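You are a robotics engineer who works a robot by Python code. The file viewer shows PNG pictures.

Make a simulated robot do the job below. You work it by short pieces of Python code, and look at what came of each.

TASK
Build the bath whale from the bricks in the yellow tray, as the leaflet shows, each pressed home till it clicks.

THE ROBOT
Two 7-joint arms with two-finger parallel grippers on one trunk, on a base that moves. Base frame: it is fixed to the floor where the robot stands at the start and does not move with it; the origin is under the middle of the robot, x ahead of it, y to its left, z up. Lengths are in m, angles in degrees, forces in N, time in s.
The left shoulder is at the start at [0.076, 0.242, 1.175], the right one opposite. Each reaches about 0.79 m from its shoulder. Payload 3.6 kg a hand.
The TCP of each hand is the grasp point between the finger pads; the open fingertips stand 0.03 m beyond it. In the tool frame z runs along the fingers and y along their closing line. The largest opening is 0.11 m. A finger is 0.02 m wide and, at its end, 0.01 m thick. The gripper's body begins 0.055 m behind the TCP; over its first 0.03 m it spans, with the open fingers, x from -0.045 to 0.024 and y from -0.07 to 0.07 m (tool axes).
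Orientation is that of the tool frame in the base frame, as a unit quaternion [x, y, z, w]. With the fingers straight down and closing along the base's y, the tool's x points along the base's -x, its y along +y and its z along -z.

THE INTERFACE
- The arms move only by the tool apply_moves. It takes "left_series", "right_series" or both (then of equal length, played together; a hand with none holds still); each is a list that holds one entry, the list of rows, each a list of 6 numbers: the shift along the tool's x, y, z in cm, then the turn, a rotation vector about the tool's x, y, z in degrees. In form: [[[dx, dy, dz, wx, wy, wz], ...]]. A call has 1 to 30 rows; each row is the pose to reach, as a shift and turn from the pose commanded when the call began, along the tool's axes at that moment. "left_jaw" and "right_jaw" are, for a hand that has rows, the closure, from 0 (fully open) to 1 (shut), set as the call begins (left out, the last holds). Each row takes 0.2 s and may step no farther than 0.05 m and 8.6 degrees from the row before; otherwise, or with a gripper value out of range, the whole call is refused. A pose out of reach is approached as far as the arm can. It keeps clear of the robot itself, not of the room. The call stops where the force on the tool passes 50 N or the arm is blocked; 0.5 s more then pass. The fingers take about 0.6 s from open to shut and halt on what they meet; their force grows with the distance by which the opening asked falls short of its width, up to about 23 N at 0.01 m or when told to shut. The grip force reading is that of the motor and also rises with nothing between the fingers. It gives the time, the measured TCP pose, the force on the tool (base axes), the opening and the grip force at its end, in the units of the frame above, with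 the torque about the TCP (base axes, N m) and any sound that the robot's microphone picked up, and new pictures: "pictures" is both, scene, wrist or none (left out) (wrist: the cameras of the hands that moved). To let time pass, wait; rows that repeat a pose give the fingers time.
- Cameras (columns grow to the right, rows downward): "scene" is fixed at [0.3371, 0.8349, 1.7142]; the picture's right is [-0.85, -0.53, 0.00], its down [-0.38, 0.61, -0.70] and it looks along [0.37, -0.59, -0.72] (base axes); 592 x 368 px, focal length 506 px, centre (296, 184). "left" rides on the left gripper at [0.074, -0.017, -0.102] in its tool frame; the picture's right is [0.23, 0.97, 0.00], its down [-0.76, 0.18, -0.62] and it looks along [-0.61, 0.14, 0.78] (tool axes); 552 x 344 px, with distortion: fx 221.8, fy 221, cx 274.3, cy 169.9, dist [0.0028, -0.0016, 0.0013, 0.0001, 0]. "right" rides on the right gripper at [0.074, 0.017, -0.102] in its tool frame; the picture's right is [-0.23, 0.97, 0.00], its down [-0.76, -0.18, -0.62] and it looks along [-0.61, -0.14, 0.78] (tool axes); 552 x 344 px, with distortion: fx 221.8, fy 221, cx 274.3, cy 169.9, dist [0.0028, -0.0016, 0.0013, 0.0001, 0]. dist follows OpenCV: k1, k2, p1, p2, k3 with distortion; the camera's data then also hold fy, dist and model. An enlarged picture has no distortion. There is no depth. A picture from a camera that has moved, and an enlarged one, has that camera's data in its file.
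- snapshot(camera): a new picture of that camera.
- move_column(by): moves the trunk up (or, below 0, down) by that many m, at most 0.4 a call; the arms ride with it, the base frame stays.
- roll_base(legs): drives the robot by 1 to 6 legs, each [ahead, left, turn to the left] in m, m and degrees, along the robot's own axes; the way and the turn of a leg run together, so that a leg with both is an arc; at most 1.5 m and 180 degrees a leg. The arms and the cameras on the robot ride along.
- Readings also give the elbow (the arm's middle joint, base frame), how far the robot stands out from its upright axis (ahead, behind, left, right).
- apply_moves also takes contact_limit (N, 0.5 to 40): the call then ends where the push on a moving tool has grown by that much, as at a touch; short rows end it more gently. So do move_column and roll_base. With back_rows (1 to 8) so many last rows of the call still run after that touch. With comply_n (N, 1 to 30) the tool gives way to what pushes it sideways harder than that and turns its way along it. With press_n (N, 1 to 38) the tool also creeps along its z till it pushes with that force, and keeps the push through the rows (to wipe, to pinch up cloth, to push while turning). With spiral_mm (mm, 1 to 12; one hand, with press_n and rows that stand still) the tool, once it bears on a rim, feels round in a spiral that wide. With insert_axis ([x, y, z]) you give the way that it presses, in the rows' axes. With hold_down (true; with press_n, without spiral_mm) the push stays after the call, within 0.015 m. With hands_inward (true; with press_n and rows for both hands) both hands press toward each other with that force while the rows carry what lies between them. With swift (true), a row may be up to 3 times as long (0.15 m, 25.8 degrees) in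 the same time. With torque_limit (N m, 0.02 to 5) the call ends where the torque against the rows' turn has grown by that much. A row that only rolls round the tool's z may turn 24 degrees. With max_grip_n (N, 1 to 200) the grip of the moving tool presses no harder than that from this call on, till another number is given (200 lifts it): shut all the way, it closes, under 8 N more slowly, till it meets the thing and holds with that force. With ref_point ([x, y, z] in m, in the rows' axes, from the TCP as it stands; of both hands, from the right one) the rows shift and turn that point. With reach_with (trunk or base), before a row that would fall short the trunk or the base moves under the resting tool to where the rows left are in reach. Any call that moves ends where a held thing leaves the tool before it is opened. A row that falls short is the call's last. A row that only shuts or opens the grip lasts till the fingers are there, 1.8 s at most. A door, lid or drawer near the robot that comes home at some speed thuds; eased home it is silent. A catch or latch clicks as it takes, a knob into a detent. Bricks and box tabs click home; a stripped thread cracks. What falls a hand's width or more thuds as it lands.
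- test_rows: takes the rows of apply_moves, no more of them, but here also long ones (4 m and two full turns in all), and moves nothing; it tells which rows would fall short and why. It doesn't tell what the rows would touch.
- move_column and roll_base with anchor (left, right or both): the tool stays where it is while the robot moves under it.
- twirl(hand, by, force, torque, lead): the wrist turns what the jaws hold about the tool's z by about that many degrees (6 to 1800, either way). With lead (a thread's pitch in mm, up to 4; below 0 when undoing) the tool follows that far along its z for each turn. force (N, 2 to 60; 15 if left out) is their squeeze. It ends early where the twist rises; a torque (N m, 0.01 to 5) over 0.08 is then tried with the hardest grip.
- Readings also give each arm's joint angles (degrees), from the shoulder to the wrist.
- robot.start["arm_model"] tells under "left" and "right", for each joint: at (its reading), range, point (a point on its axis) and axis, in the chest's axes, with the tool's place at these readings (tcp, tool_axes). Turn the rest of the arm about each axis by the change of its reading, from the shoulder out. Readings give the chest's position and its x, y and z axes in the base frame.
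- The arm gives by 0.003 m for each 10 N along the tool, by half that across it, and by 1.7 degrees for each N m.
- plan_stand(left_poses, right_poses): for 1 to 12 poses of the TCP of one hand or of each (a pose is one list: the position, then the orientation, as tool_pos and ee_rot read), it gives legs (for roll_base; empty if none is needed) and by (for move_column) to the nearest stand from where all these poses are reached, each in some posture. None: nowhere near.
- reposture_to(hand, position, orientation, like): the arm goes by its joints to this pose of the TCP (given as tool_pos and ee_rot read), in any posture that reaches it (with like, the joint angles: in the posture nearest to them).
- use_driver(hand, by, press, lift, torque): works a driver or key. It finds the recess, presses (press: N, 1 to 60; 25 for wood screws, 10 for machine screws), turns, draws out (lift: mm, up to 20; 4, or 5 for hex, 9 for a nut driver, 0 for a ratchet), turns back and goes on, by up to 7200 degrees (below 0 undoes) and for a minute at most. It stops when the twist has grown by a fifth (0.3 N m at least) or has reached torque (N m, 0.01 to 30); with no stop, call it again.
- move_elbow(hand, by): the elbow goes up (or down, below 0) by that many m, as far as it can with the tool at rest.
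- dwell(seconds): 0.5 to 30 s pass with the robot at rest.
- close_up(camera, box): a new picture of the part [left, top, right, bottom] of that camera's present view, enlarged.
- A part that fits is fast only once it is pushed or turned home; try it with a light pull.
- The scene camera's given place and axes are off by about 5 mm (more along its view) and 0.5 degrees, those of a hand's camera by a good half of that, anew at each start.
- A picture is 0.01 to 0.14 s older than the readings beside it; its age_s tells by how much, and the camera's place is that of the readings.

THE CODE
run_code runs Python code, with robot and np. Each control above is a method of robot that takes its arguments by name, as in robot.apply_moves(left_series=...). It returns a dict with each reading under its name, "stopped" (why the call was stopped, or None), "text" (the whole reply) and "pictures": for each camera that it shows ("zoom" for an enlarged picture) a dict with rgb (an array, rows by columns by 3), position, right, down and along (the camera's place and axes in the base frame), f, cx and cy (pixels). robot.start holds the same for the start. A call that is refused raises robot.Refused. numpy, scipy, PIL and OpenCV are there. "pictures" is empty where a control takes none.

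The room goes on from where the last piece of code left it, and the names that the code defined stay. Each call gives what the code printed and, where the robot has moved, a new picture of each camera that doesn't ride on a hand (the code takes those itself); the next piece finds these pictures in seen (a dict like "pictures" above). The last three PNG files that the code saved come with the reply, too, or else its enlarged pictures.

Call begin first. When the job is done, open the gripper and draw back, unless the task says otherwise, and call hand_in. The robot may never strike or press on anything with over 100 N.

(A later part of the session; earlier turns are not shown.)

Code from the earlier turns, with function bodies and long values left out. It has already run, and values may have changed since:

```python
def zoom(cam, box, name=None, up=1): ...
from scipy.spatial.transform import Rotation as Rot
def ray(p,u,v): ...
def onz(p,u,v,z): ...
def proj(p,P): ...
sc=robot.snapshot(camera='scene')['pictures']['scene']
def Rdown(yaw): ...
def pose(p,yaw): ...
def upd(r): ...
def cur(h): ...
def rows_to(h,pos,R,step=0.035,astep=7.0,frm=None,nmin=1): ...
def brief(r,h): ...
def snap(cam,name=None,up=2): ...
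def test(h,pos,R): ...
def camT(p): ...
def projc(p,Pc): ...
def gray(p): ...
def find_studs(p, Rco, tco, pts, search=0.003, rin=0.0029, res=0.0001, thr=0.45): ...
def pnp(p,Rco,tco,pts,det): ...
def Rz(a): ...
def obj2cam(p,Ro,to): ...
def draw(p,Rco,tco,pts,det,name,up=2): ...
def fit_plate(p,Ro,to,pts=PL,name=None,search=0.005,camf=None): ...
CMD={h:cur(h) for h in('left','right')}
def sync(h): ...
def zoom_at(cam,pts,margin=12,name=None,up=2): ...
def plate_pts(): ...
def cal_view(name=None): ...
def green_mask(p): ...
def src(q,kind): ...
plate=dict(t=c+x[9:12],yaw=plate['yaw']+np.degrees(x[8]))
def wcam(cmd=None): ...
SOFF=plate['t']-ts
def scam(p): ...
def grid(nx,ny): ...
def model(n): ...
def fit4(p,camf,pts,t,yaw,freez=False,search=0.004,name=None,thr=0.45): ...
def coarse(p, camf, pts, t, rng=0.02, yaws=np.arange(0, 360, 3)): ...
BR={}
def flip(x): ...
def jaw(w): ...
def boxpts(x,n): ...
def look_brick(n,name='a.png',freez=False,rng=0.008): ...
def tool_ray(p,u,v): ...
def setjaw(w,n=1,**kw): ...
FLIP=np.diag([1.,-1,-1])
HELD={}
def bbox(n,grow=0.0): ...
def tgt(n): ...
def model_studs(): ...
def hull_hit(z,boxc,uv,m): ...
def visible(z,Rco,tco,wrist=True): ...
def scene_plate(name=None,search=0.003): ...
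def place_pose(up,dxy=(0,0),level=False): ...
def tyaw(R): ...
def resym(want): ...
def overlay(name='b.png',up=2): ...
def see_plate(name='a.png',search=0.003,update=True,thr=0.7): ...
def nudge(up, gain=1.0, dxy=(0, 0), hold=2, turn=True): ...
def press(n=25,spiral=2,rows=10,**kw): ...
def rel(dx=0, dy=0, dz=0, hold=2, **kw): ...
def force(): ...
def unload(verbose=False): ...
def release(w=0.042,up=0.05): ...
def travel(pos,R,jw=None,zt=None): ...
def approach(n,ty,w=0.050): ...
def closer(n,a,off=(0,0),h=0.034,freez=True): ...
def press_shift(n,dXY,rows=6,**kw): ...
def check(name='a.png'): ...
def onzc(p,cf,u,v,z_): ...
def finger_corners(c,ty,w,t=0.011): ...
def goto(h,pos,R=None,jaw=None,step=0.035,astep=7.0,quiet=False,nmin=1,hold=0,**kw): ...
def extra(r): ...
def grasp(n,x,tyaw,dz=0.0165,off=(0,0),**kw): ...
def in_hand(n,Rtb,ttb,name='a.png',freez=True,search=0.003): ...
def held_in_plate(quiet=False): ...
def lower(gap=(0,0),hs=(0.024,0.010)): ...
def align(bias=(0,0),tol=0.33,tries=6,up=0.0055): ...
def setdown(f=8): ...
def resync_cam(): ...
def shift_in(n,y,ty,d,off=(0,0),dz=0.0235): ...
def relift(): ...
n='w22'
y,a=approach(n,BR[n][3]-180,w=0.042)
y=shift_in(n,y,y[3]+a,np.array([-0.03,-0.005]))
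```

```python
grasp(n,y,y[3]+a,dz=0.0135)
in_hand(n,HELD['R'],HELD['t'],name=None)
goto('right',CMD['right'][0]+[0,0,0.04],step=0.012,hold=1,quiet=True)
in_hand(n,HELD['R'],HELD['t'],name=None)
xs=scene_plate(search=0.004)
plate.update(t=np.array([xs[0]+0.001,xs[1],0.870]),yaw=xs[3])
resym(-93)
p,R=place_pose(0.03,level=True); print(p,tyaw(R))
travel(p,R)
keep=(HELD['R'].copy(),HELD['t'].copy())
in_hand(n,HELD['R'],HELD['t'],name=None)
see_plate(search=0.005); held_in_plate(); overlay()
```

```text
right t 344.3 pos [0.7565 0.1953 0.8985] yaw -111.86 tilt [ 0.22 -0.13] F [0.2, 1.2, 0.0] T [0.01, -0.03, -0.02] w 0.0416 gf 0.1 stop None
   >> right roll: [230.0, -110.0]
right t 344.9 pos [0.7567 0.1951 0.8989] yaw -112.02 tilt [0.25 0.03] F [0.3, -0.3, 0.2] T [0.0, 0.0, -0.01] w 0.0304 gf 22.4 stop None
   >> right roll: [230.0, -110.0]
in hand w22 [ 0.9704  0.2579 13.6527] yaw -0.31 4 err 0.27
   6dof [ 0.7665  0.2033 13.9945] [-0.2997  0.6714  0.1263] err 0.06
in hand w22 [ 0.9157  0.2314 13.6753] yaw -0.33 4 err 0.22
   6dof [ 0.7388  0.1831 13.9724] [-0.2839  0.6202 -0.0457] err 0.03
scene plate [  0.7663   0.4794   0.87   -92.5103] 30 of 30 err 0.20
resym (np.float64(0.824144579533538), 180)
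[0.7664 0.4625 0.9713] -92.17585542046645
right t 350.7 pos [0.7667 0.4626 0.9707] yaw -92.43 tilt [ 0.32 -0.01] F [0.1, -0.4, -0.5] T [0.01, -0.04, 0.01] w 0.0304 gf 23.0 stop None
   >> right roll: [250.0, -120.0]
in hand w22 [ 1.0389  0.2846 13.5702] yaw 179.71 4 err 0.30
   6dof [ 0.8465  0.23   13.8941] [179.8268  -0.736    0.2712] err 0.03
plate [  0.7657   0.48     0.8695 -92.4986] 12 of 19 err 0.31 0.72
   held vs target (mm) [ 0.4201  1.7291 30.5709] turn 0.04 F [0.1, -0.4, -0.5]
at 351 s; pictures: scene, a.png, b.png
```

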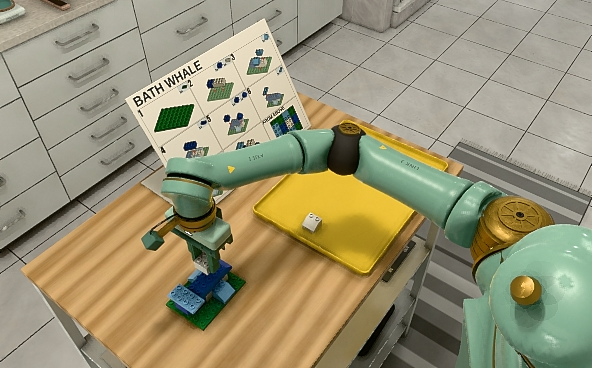

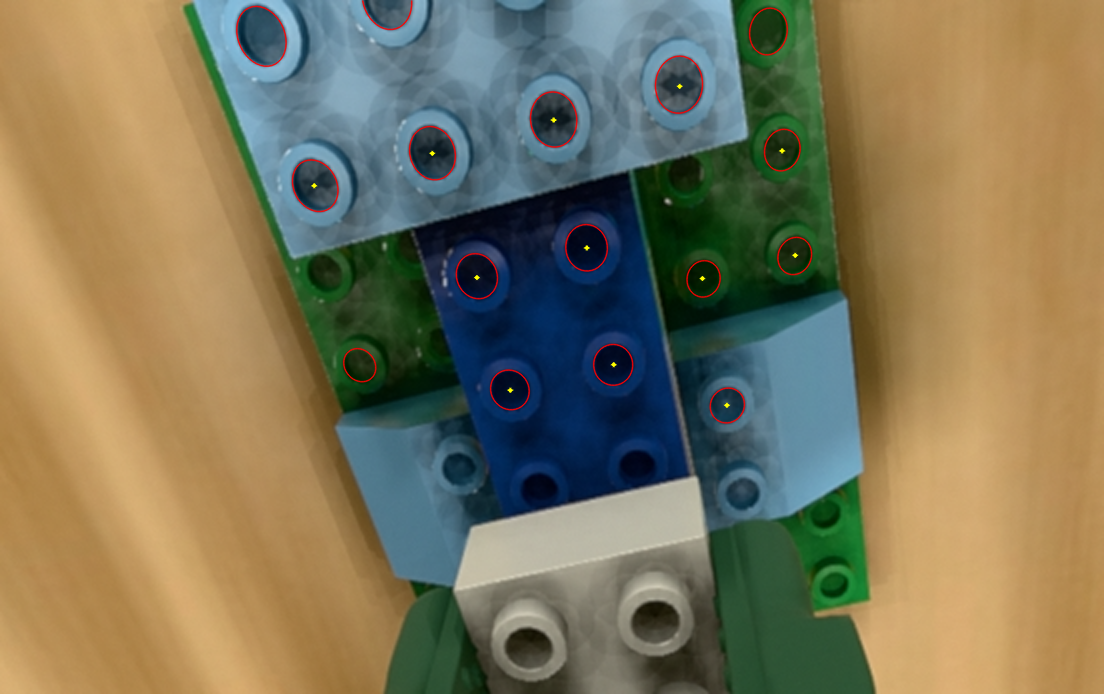

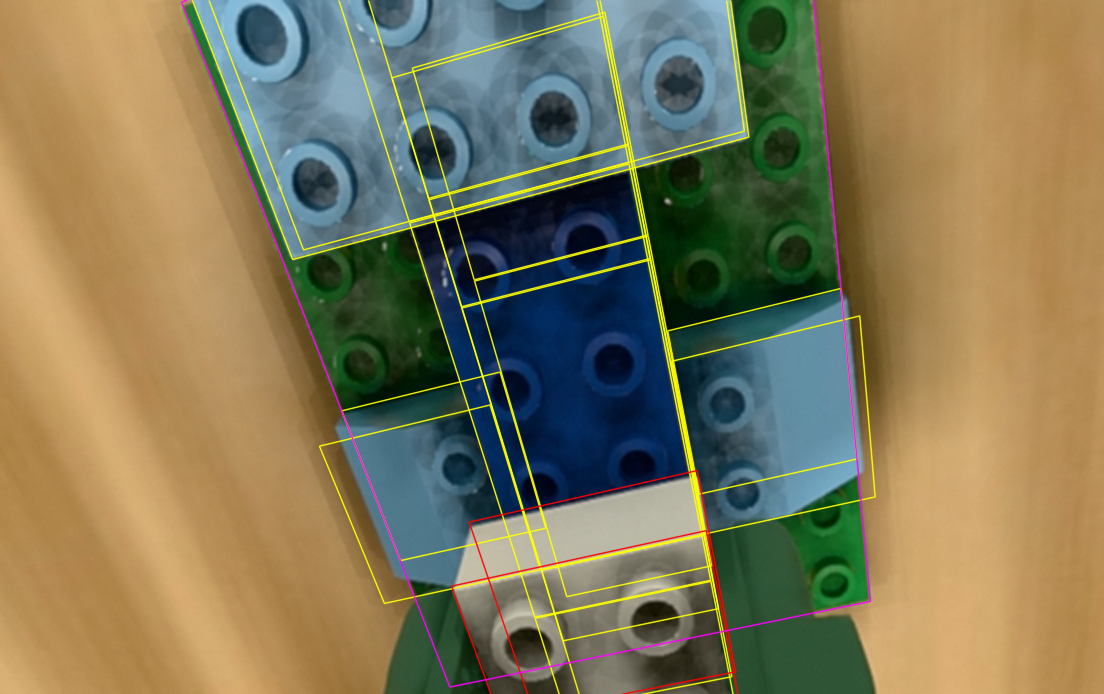

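```python
HELD['t']=np.array([0.0009,0.00023,0.01378]); HELD['R']=FLIP@Rz(179.72)
lower((0,0),hs=(0.016,0.009))
align((0.0001,0.0001),up=0.0055,tol=0.33)
e,a_=setdown(7)
```

```text
plate [  0.7662   0.4793   0.8691 -92.5736] 12 of 16 err 0.35 1.10
   held vs target (mm) [-0.6243 -0.5322 16.4811] turn 0.07 F [0.1, -1.2, 0.5]
plate [  0.7661   0.4789   0.8698 -92.5776] 13 of 16 err 0.37 1.07
   held vs target (mm) [-0.3997  0.0894  8.2711] turn 0.00 F [1.2, 1.0, -0.9]
plate [  0.7663   0.4794   0.8692 -92.5761] 12 of 16 err 0.40 1.13
   held vs target (mm) [ 0.5276 -0.1154  6.0563] turn -0.00 F [0.4, -0.1, -0.6]
plate [  0.7659   0.4796   0.8692 -92.5701] 12 of 16 err 0.30 1.07
   held vs target (mm) [0.3642 0.4701 5.525 ] turn -0.01 F [-0.7, -0.9, -0.1]
plate [  0.7664   0.4793   0.8696 -92.6104] 13 of 16 err 0.30 1.13
   held vs target (mm) [-0.1122 -0.3642  5.0824] turn 0.04 F [-0.8, 0.6, -1.3]
plate [  0.7663   0.4789   0.8694 -92.6483] 13 of 16 err 0.41 1.06
   held vs target (mm) [-0.3544  0.16    5.6986] turn 0.04 F [-1.0, -0.2, -0.5]
plate [  0.7665   0.4788   0.8696 -92.7058] 13 of 16 err 0.34 1.16
   held vs target (mm) [-0.0861 -0.0843  5.3356] turn 0.06 F [-0.2, 0.3, 0.5]
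right t 357.4 pos [0.7639 0.4618 0.9422] yaw -92.43 tilt [0.41 0.07] F [0.5, 0.0, 5.5] T [0.01, -0.02, -0.02] w 0.0304 gf 22.9 stop None
   >> right roll: [250.0, -120.0]
plate [  0.7648   0.4786   0.8682 -92.824 ] 13 of 16 err 0.44 1.56
   held vs target (mm) [-0.0421  0.1504  2.6375] turn 0.18 F [0.5, 0.0, 5.5]
at 357 s; pictures: scene, a.png
```

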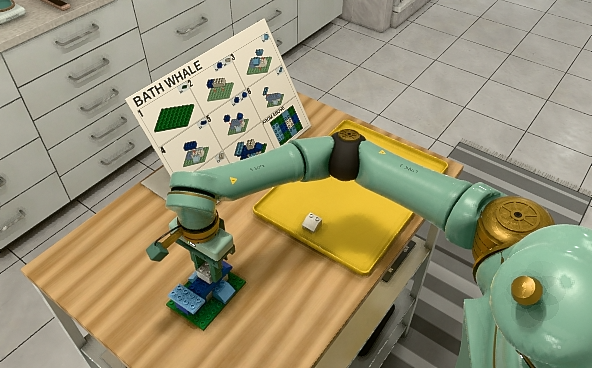

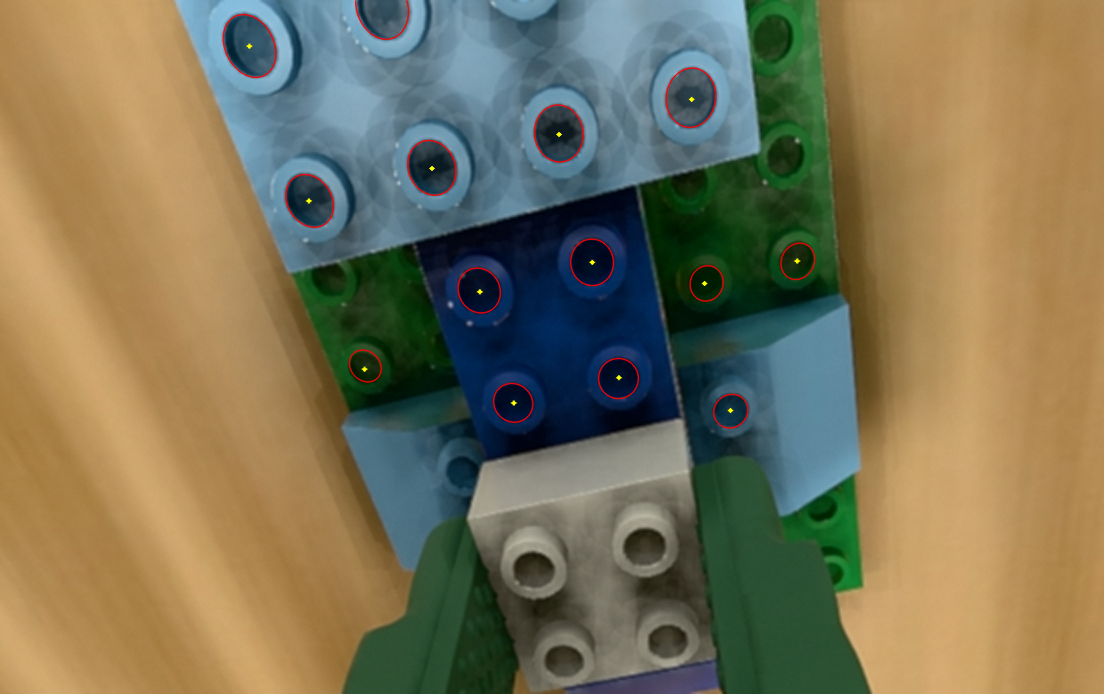

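```python
r=press(22,0,rows=8); check(None)
if 'click' in r['text']:
    release(w=0.046,up=0.06); see_plate(); overlay()
```

```text
right t 359.2 pos [0.7654 0.4613 0.9396] yaw -92.43 tilt [0.41 0.23] F [1.8, -1.8, 21.9] T [-0.09, 0.15, 0.02] w 0.0304 gf 22.8 stop None
   >> right roll: [250.0, -120.0] | heard: click
in hand w22 [ 0.9495  0.2578 13.7521] yaw 179.68 4 err 0.29
   6dof [ 0.7693  0.2068 14.0548] [179.7904  -0.6994   0.2762] err 0.02
plate [  0.7663   0.4781   0.8684 -92.8001] 13 of 16 err 0.36 1.79
   held vs target (mm) [-0.1101  0.1609 -0.112 ] turn 0.11 F [1.8, -1.8, 21.9]
unloaded [-0.3 -0.4  3. ]
right t 361.9 pos [0.7648 0.4624 0.9373] yaw -92.43 tilt [-0.09 -0.24] F [0.6, 0.7, -0.7] T [0.03, -0.01, 0.01] w 0.0457 gf 0.1 stop None
   >> right roll: [250.0, -120.0]
right t 363.5 pos [0.7648 0.4622 0.9993] yaw -92.43 tilt [-0.   -0.16] F [-0.6, 0.0, 0.0] T [-0.02, 0.04, 0.01] w 0.0457 gf 0.1 stop None
   >> right roll: [250.0, -110.0]
plate [  0.7672   0.4789   0.8689 -92.6675] 18 of 25 err 0.27 1.07
at 364 s; pictures: scene, a.png, b.png
```

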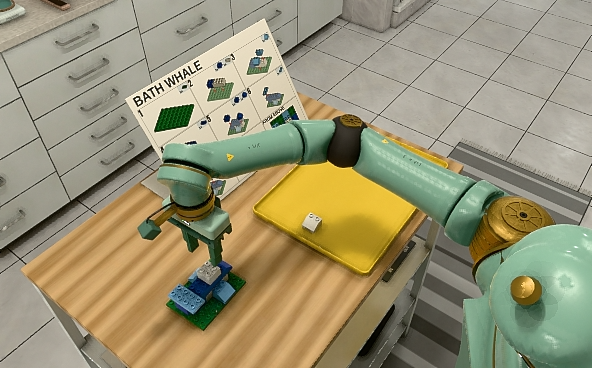

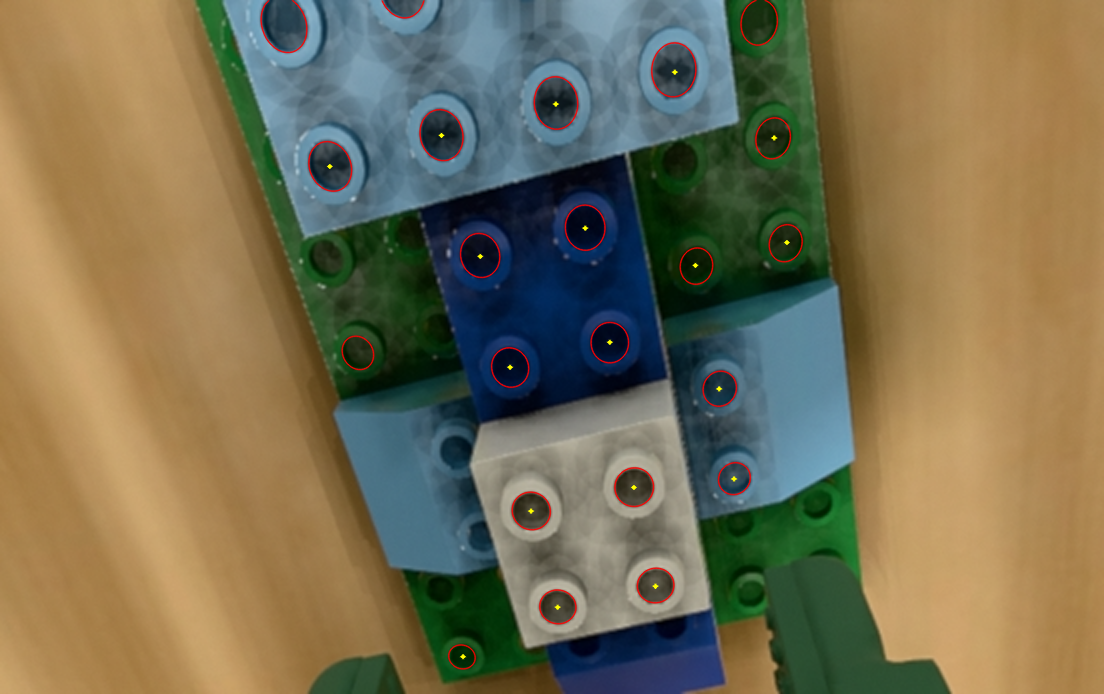

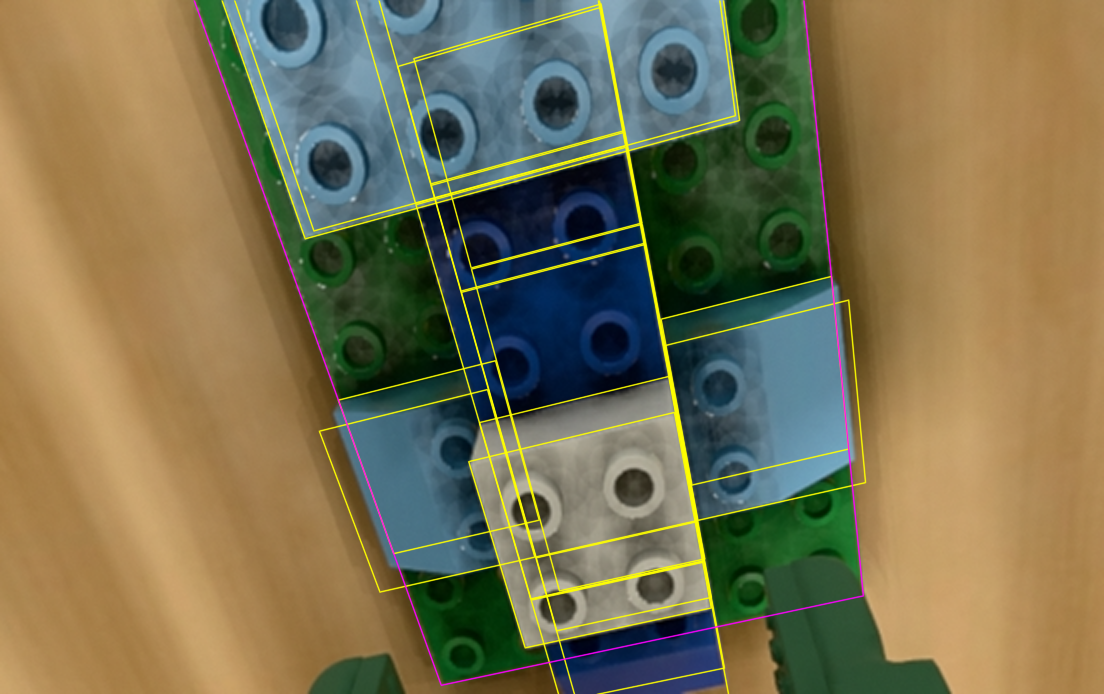

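```python
goto('right',[0.765,0.462,1.04],quiet=True)
goto('right',[0.68,0.45,1.04],-3,jaw=0.0,quiet=True)
R=Rdown(5)*Rot.from_euler('y',-45,degrees=True); print(R.apply([0,0,1]))
t=test('right',[0.67,0.46,0.98],R); print(t)
if t.startswith('every'):
    goto('right',[0.67,0.46,0.98],R,step=0.02,hold=1)
    allp=np.array([p for p,_ in model_studs()])@Rz(plate['yaw']).T+plate['t']
    zoom_at('right',allp,margin=14,name='a.png')
c=proj(sc,plate['t']-SOFF+[0,0,0.02])[0]
zoom('scene',[int(c[0]-70),int(c[1]-45),int(c[0]+70),int(c[1]+45)],'b.png',2)
```

```text
[ 0.7044  0.0616 -0.7071]
every row is in reach
right t 369.4 pos [0.6694 0.4605 0.9792] yaw 5.16 tilt [40.52  3.5 ] F [0.1, 1.1, 0.5] T [0.01, -0.01, 0.0] w 0.1098 gf 0.1 stop None
   >> right roll: [270.0, -100.0]
at 369 s; pictures: scene, a.png, b.png
```

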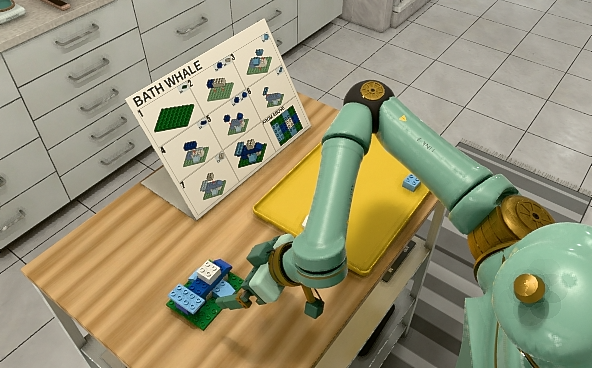

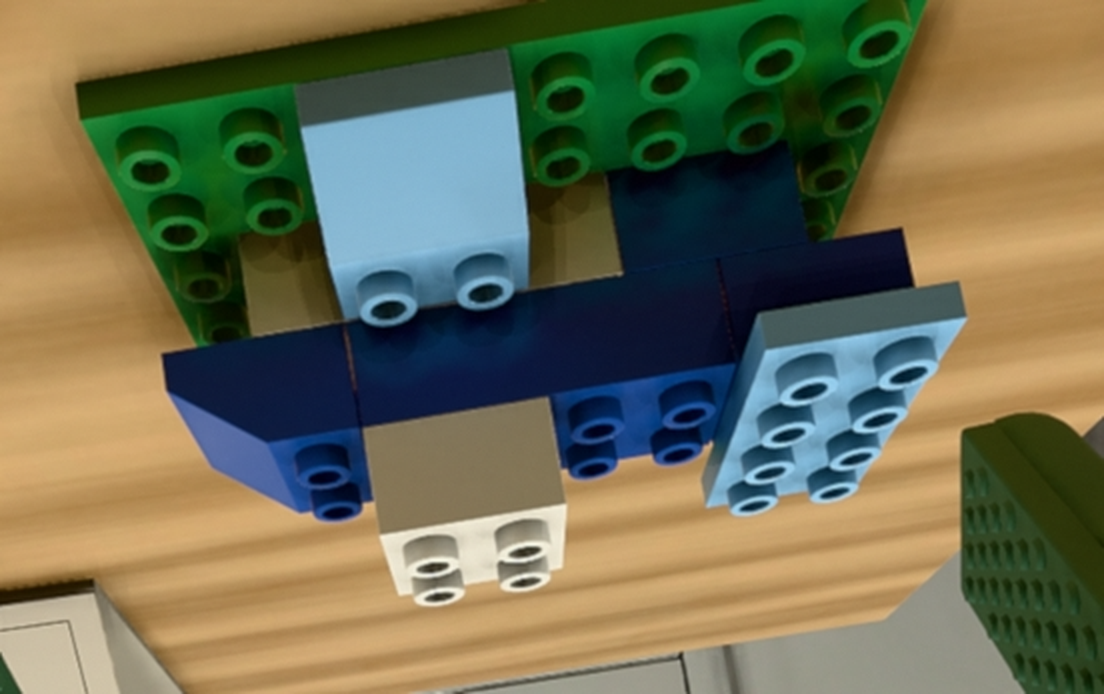

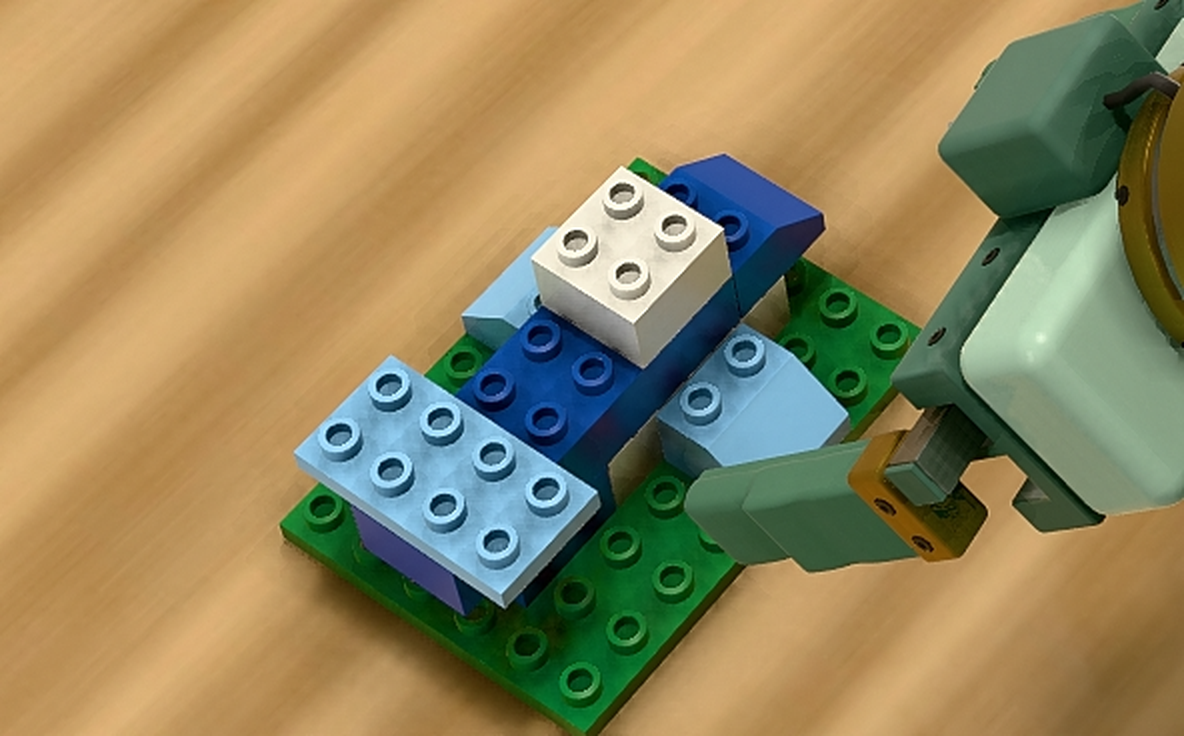

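```python
goto('right',[0.60,0.40,1.08],R,step=0.02,quiet=True)
t=test('right',[0.56,0.34,1.14],-30); print(t)
if t.startswith('every'): goto('right',[0.56,0.34,1.14],-30,step=0.02,hold=1)
r=upd(robot.dwell(seconds=2)); brief(r,'right'); extra(r)
scene_plate(search=0.004)
zoom('scene',[120,10,470,345],'a.png',2)
```

```text
RESYNC dev 0.07754076347315658 0.24919608677677185
right t 370.6 pos [0.6392 0.4347 1.0228] yaw 5.16 tilt [40.52  3.5 ] F [1.2, 0.3, -0.4] T [-0.02, -0.01, 0.0] w 0.1098 gf 0.0 stop None
   >> right hand out of reach, approached as far as the arm can: row 4 (row 4: joint 4 at its end (1 is at the shoulder); short by 0.019 m and 0.0 degrees) | right roll: [280.0, -100.0]
every row is in reach
right t 373.5 pos [0.5616 0.3419 1.1404] yaw -30.02 tilt [-0.31 -0.27] F [0.1, 0.6, -0.2] T [0.0, -0.01, 0.0] w 0.1098 gf 0.0 stop None
   >> right roll: [290.0, -60.0]
right t 375.5 pos [0.5617 0.3419 1.1403] yaw -30.02 tilt [-0.2 -0.3] F [-0.2, 0.7, 0.3] T [0.01, 0.0, 0.02] w 0.1098 gf 0.0 stop None
scene plate [  0.7665   0.4787   0.8689 -92.6582] 27 of 28 err 0.17
at 376 s; pictures: scene, a.png
```

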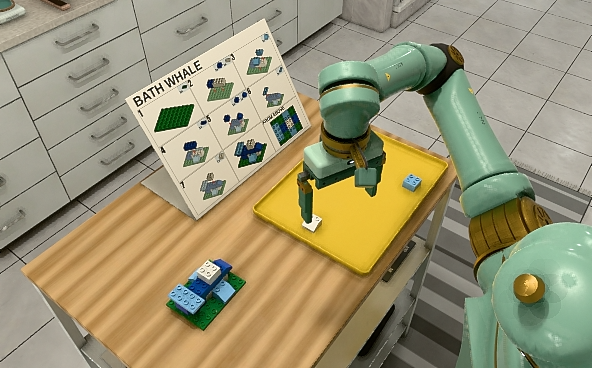

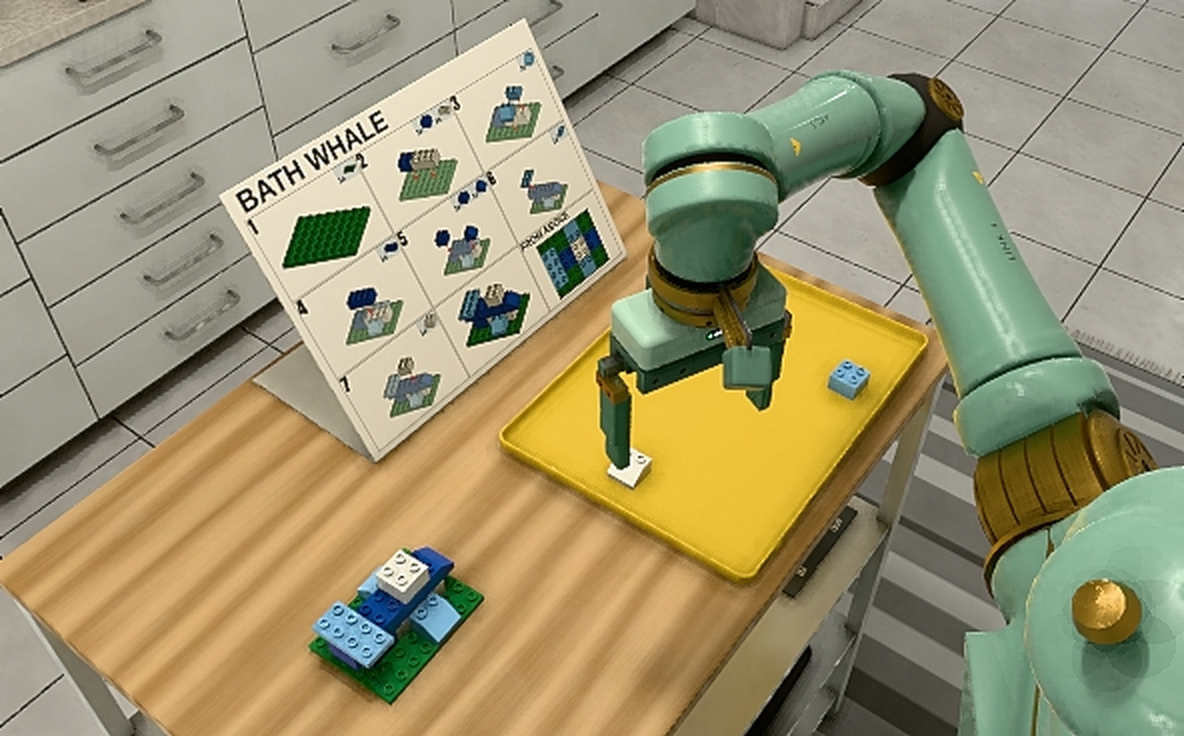

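Request:
hand_in()

```text
Handed in.
```

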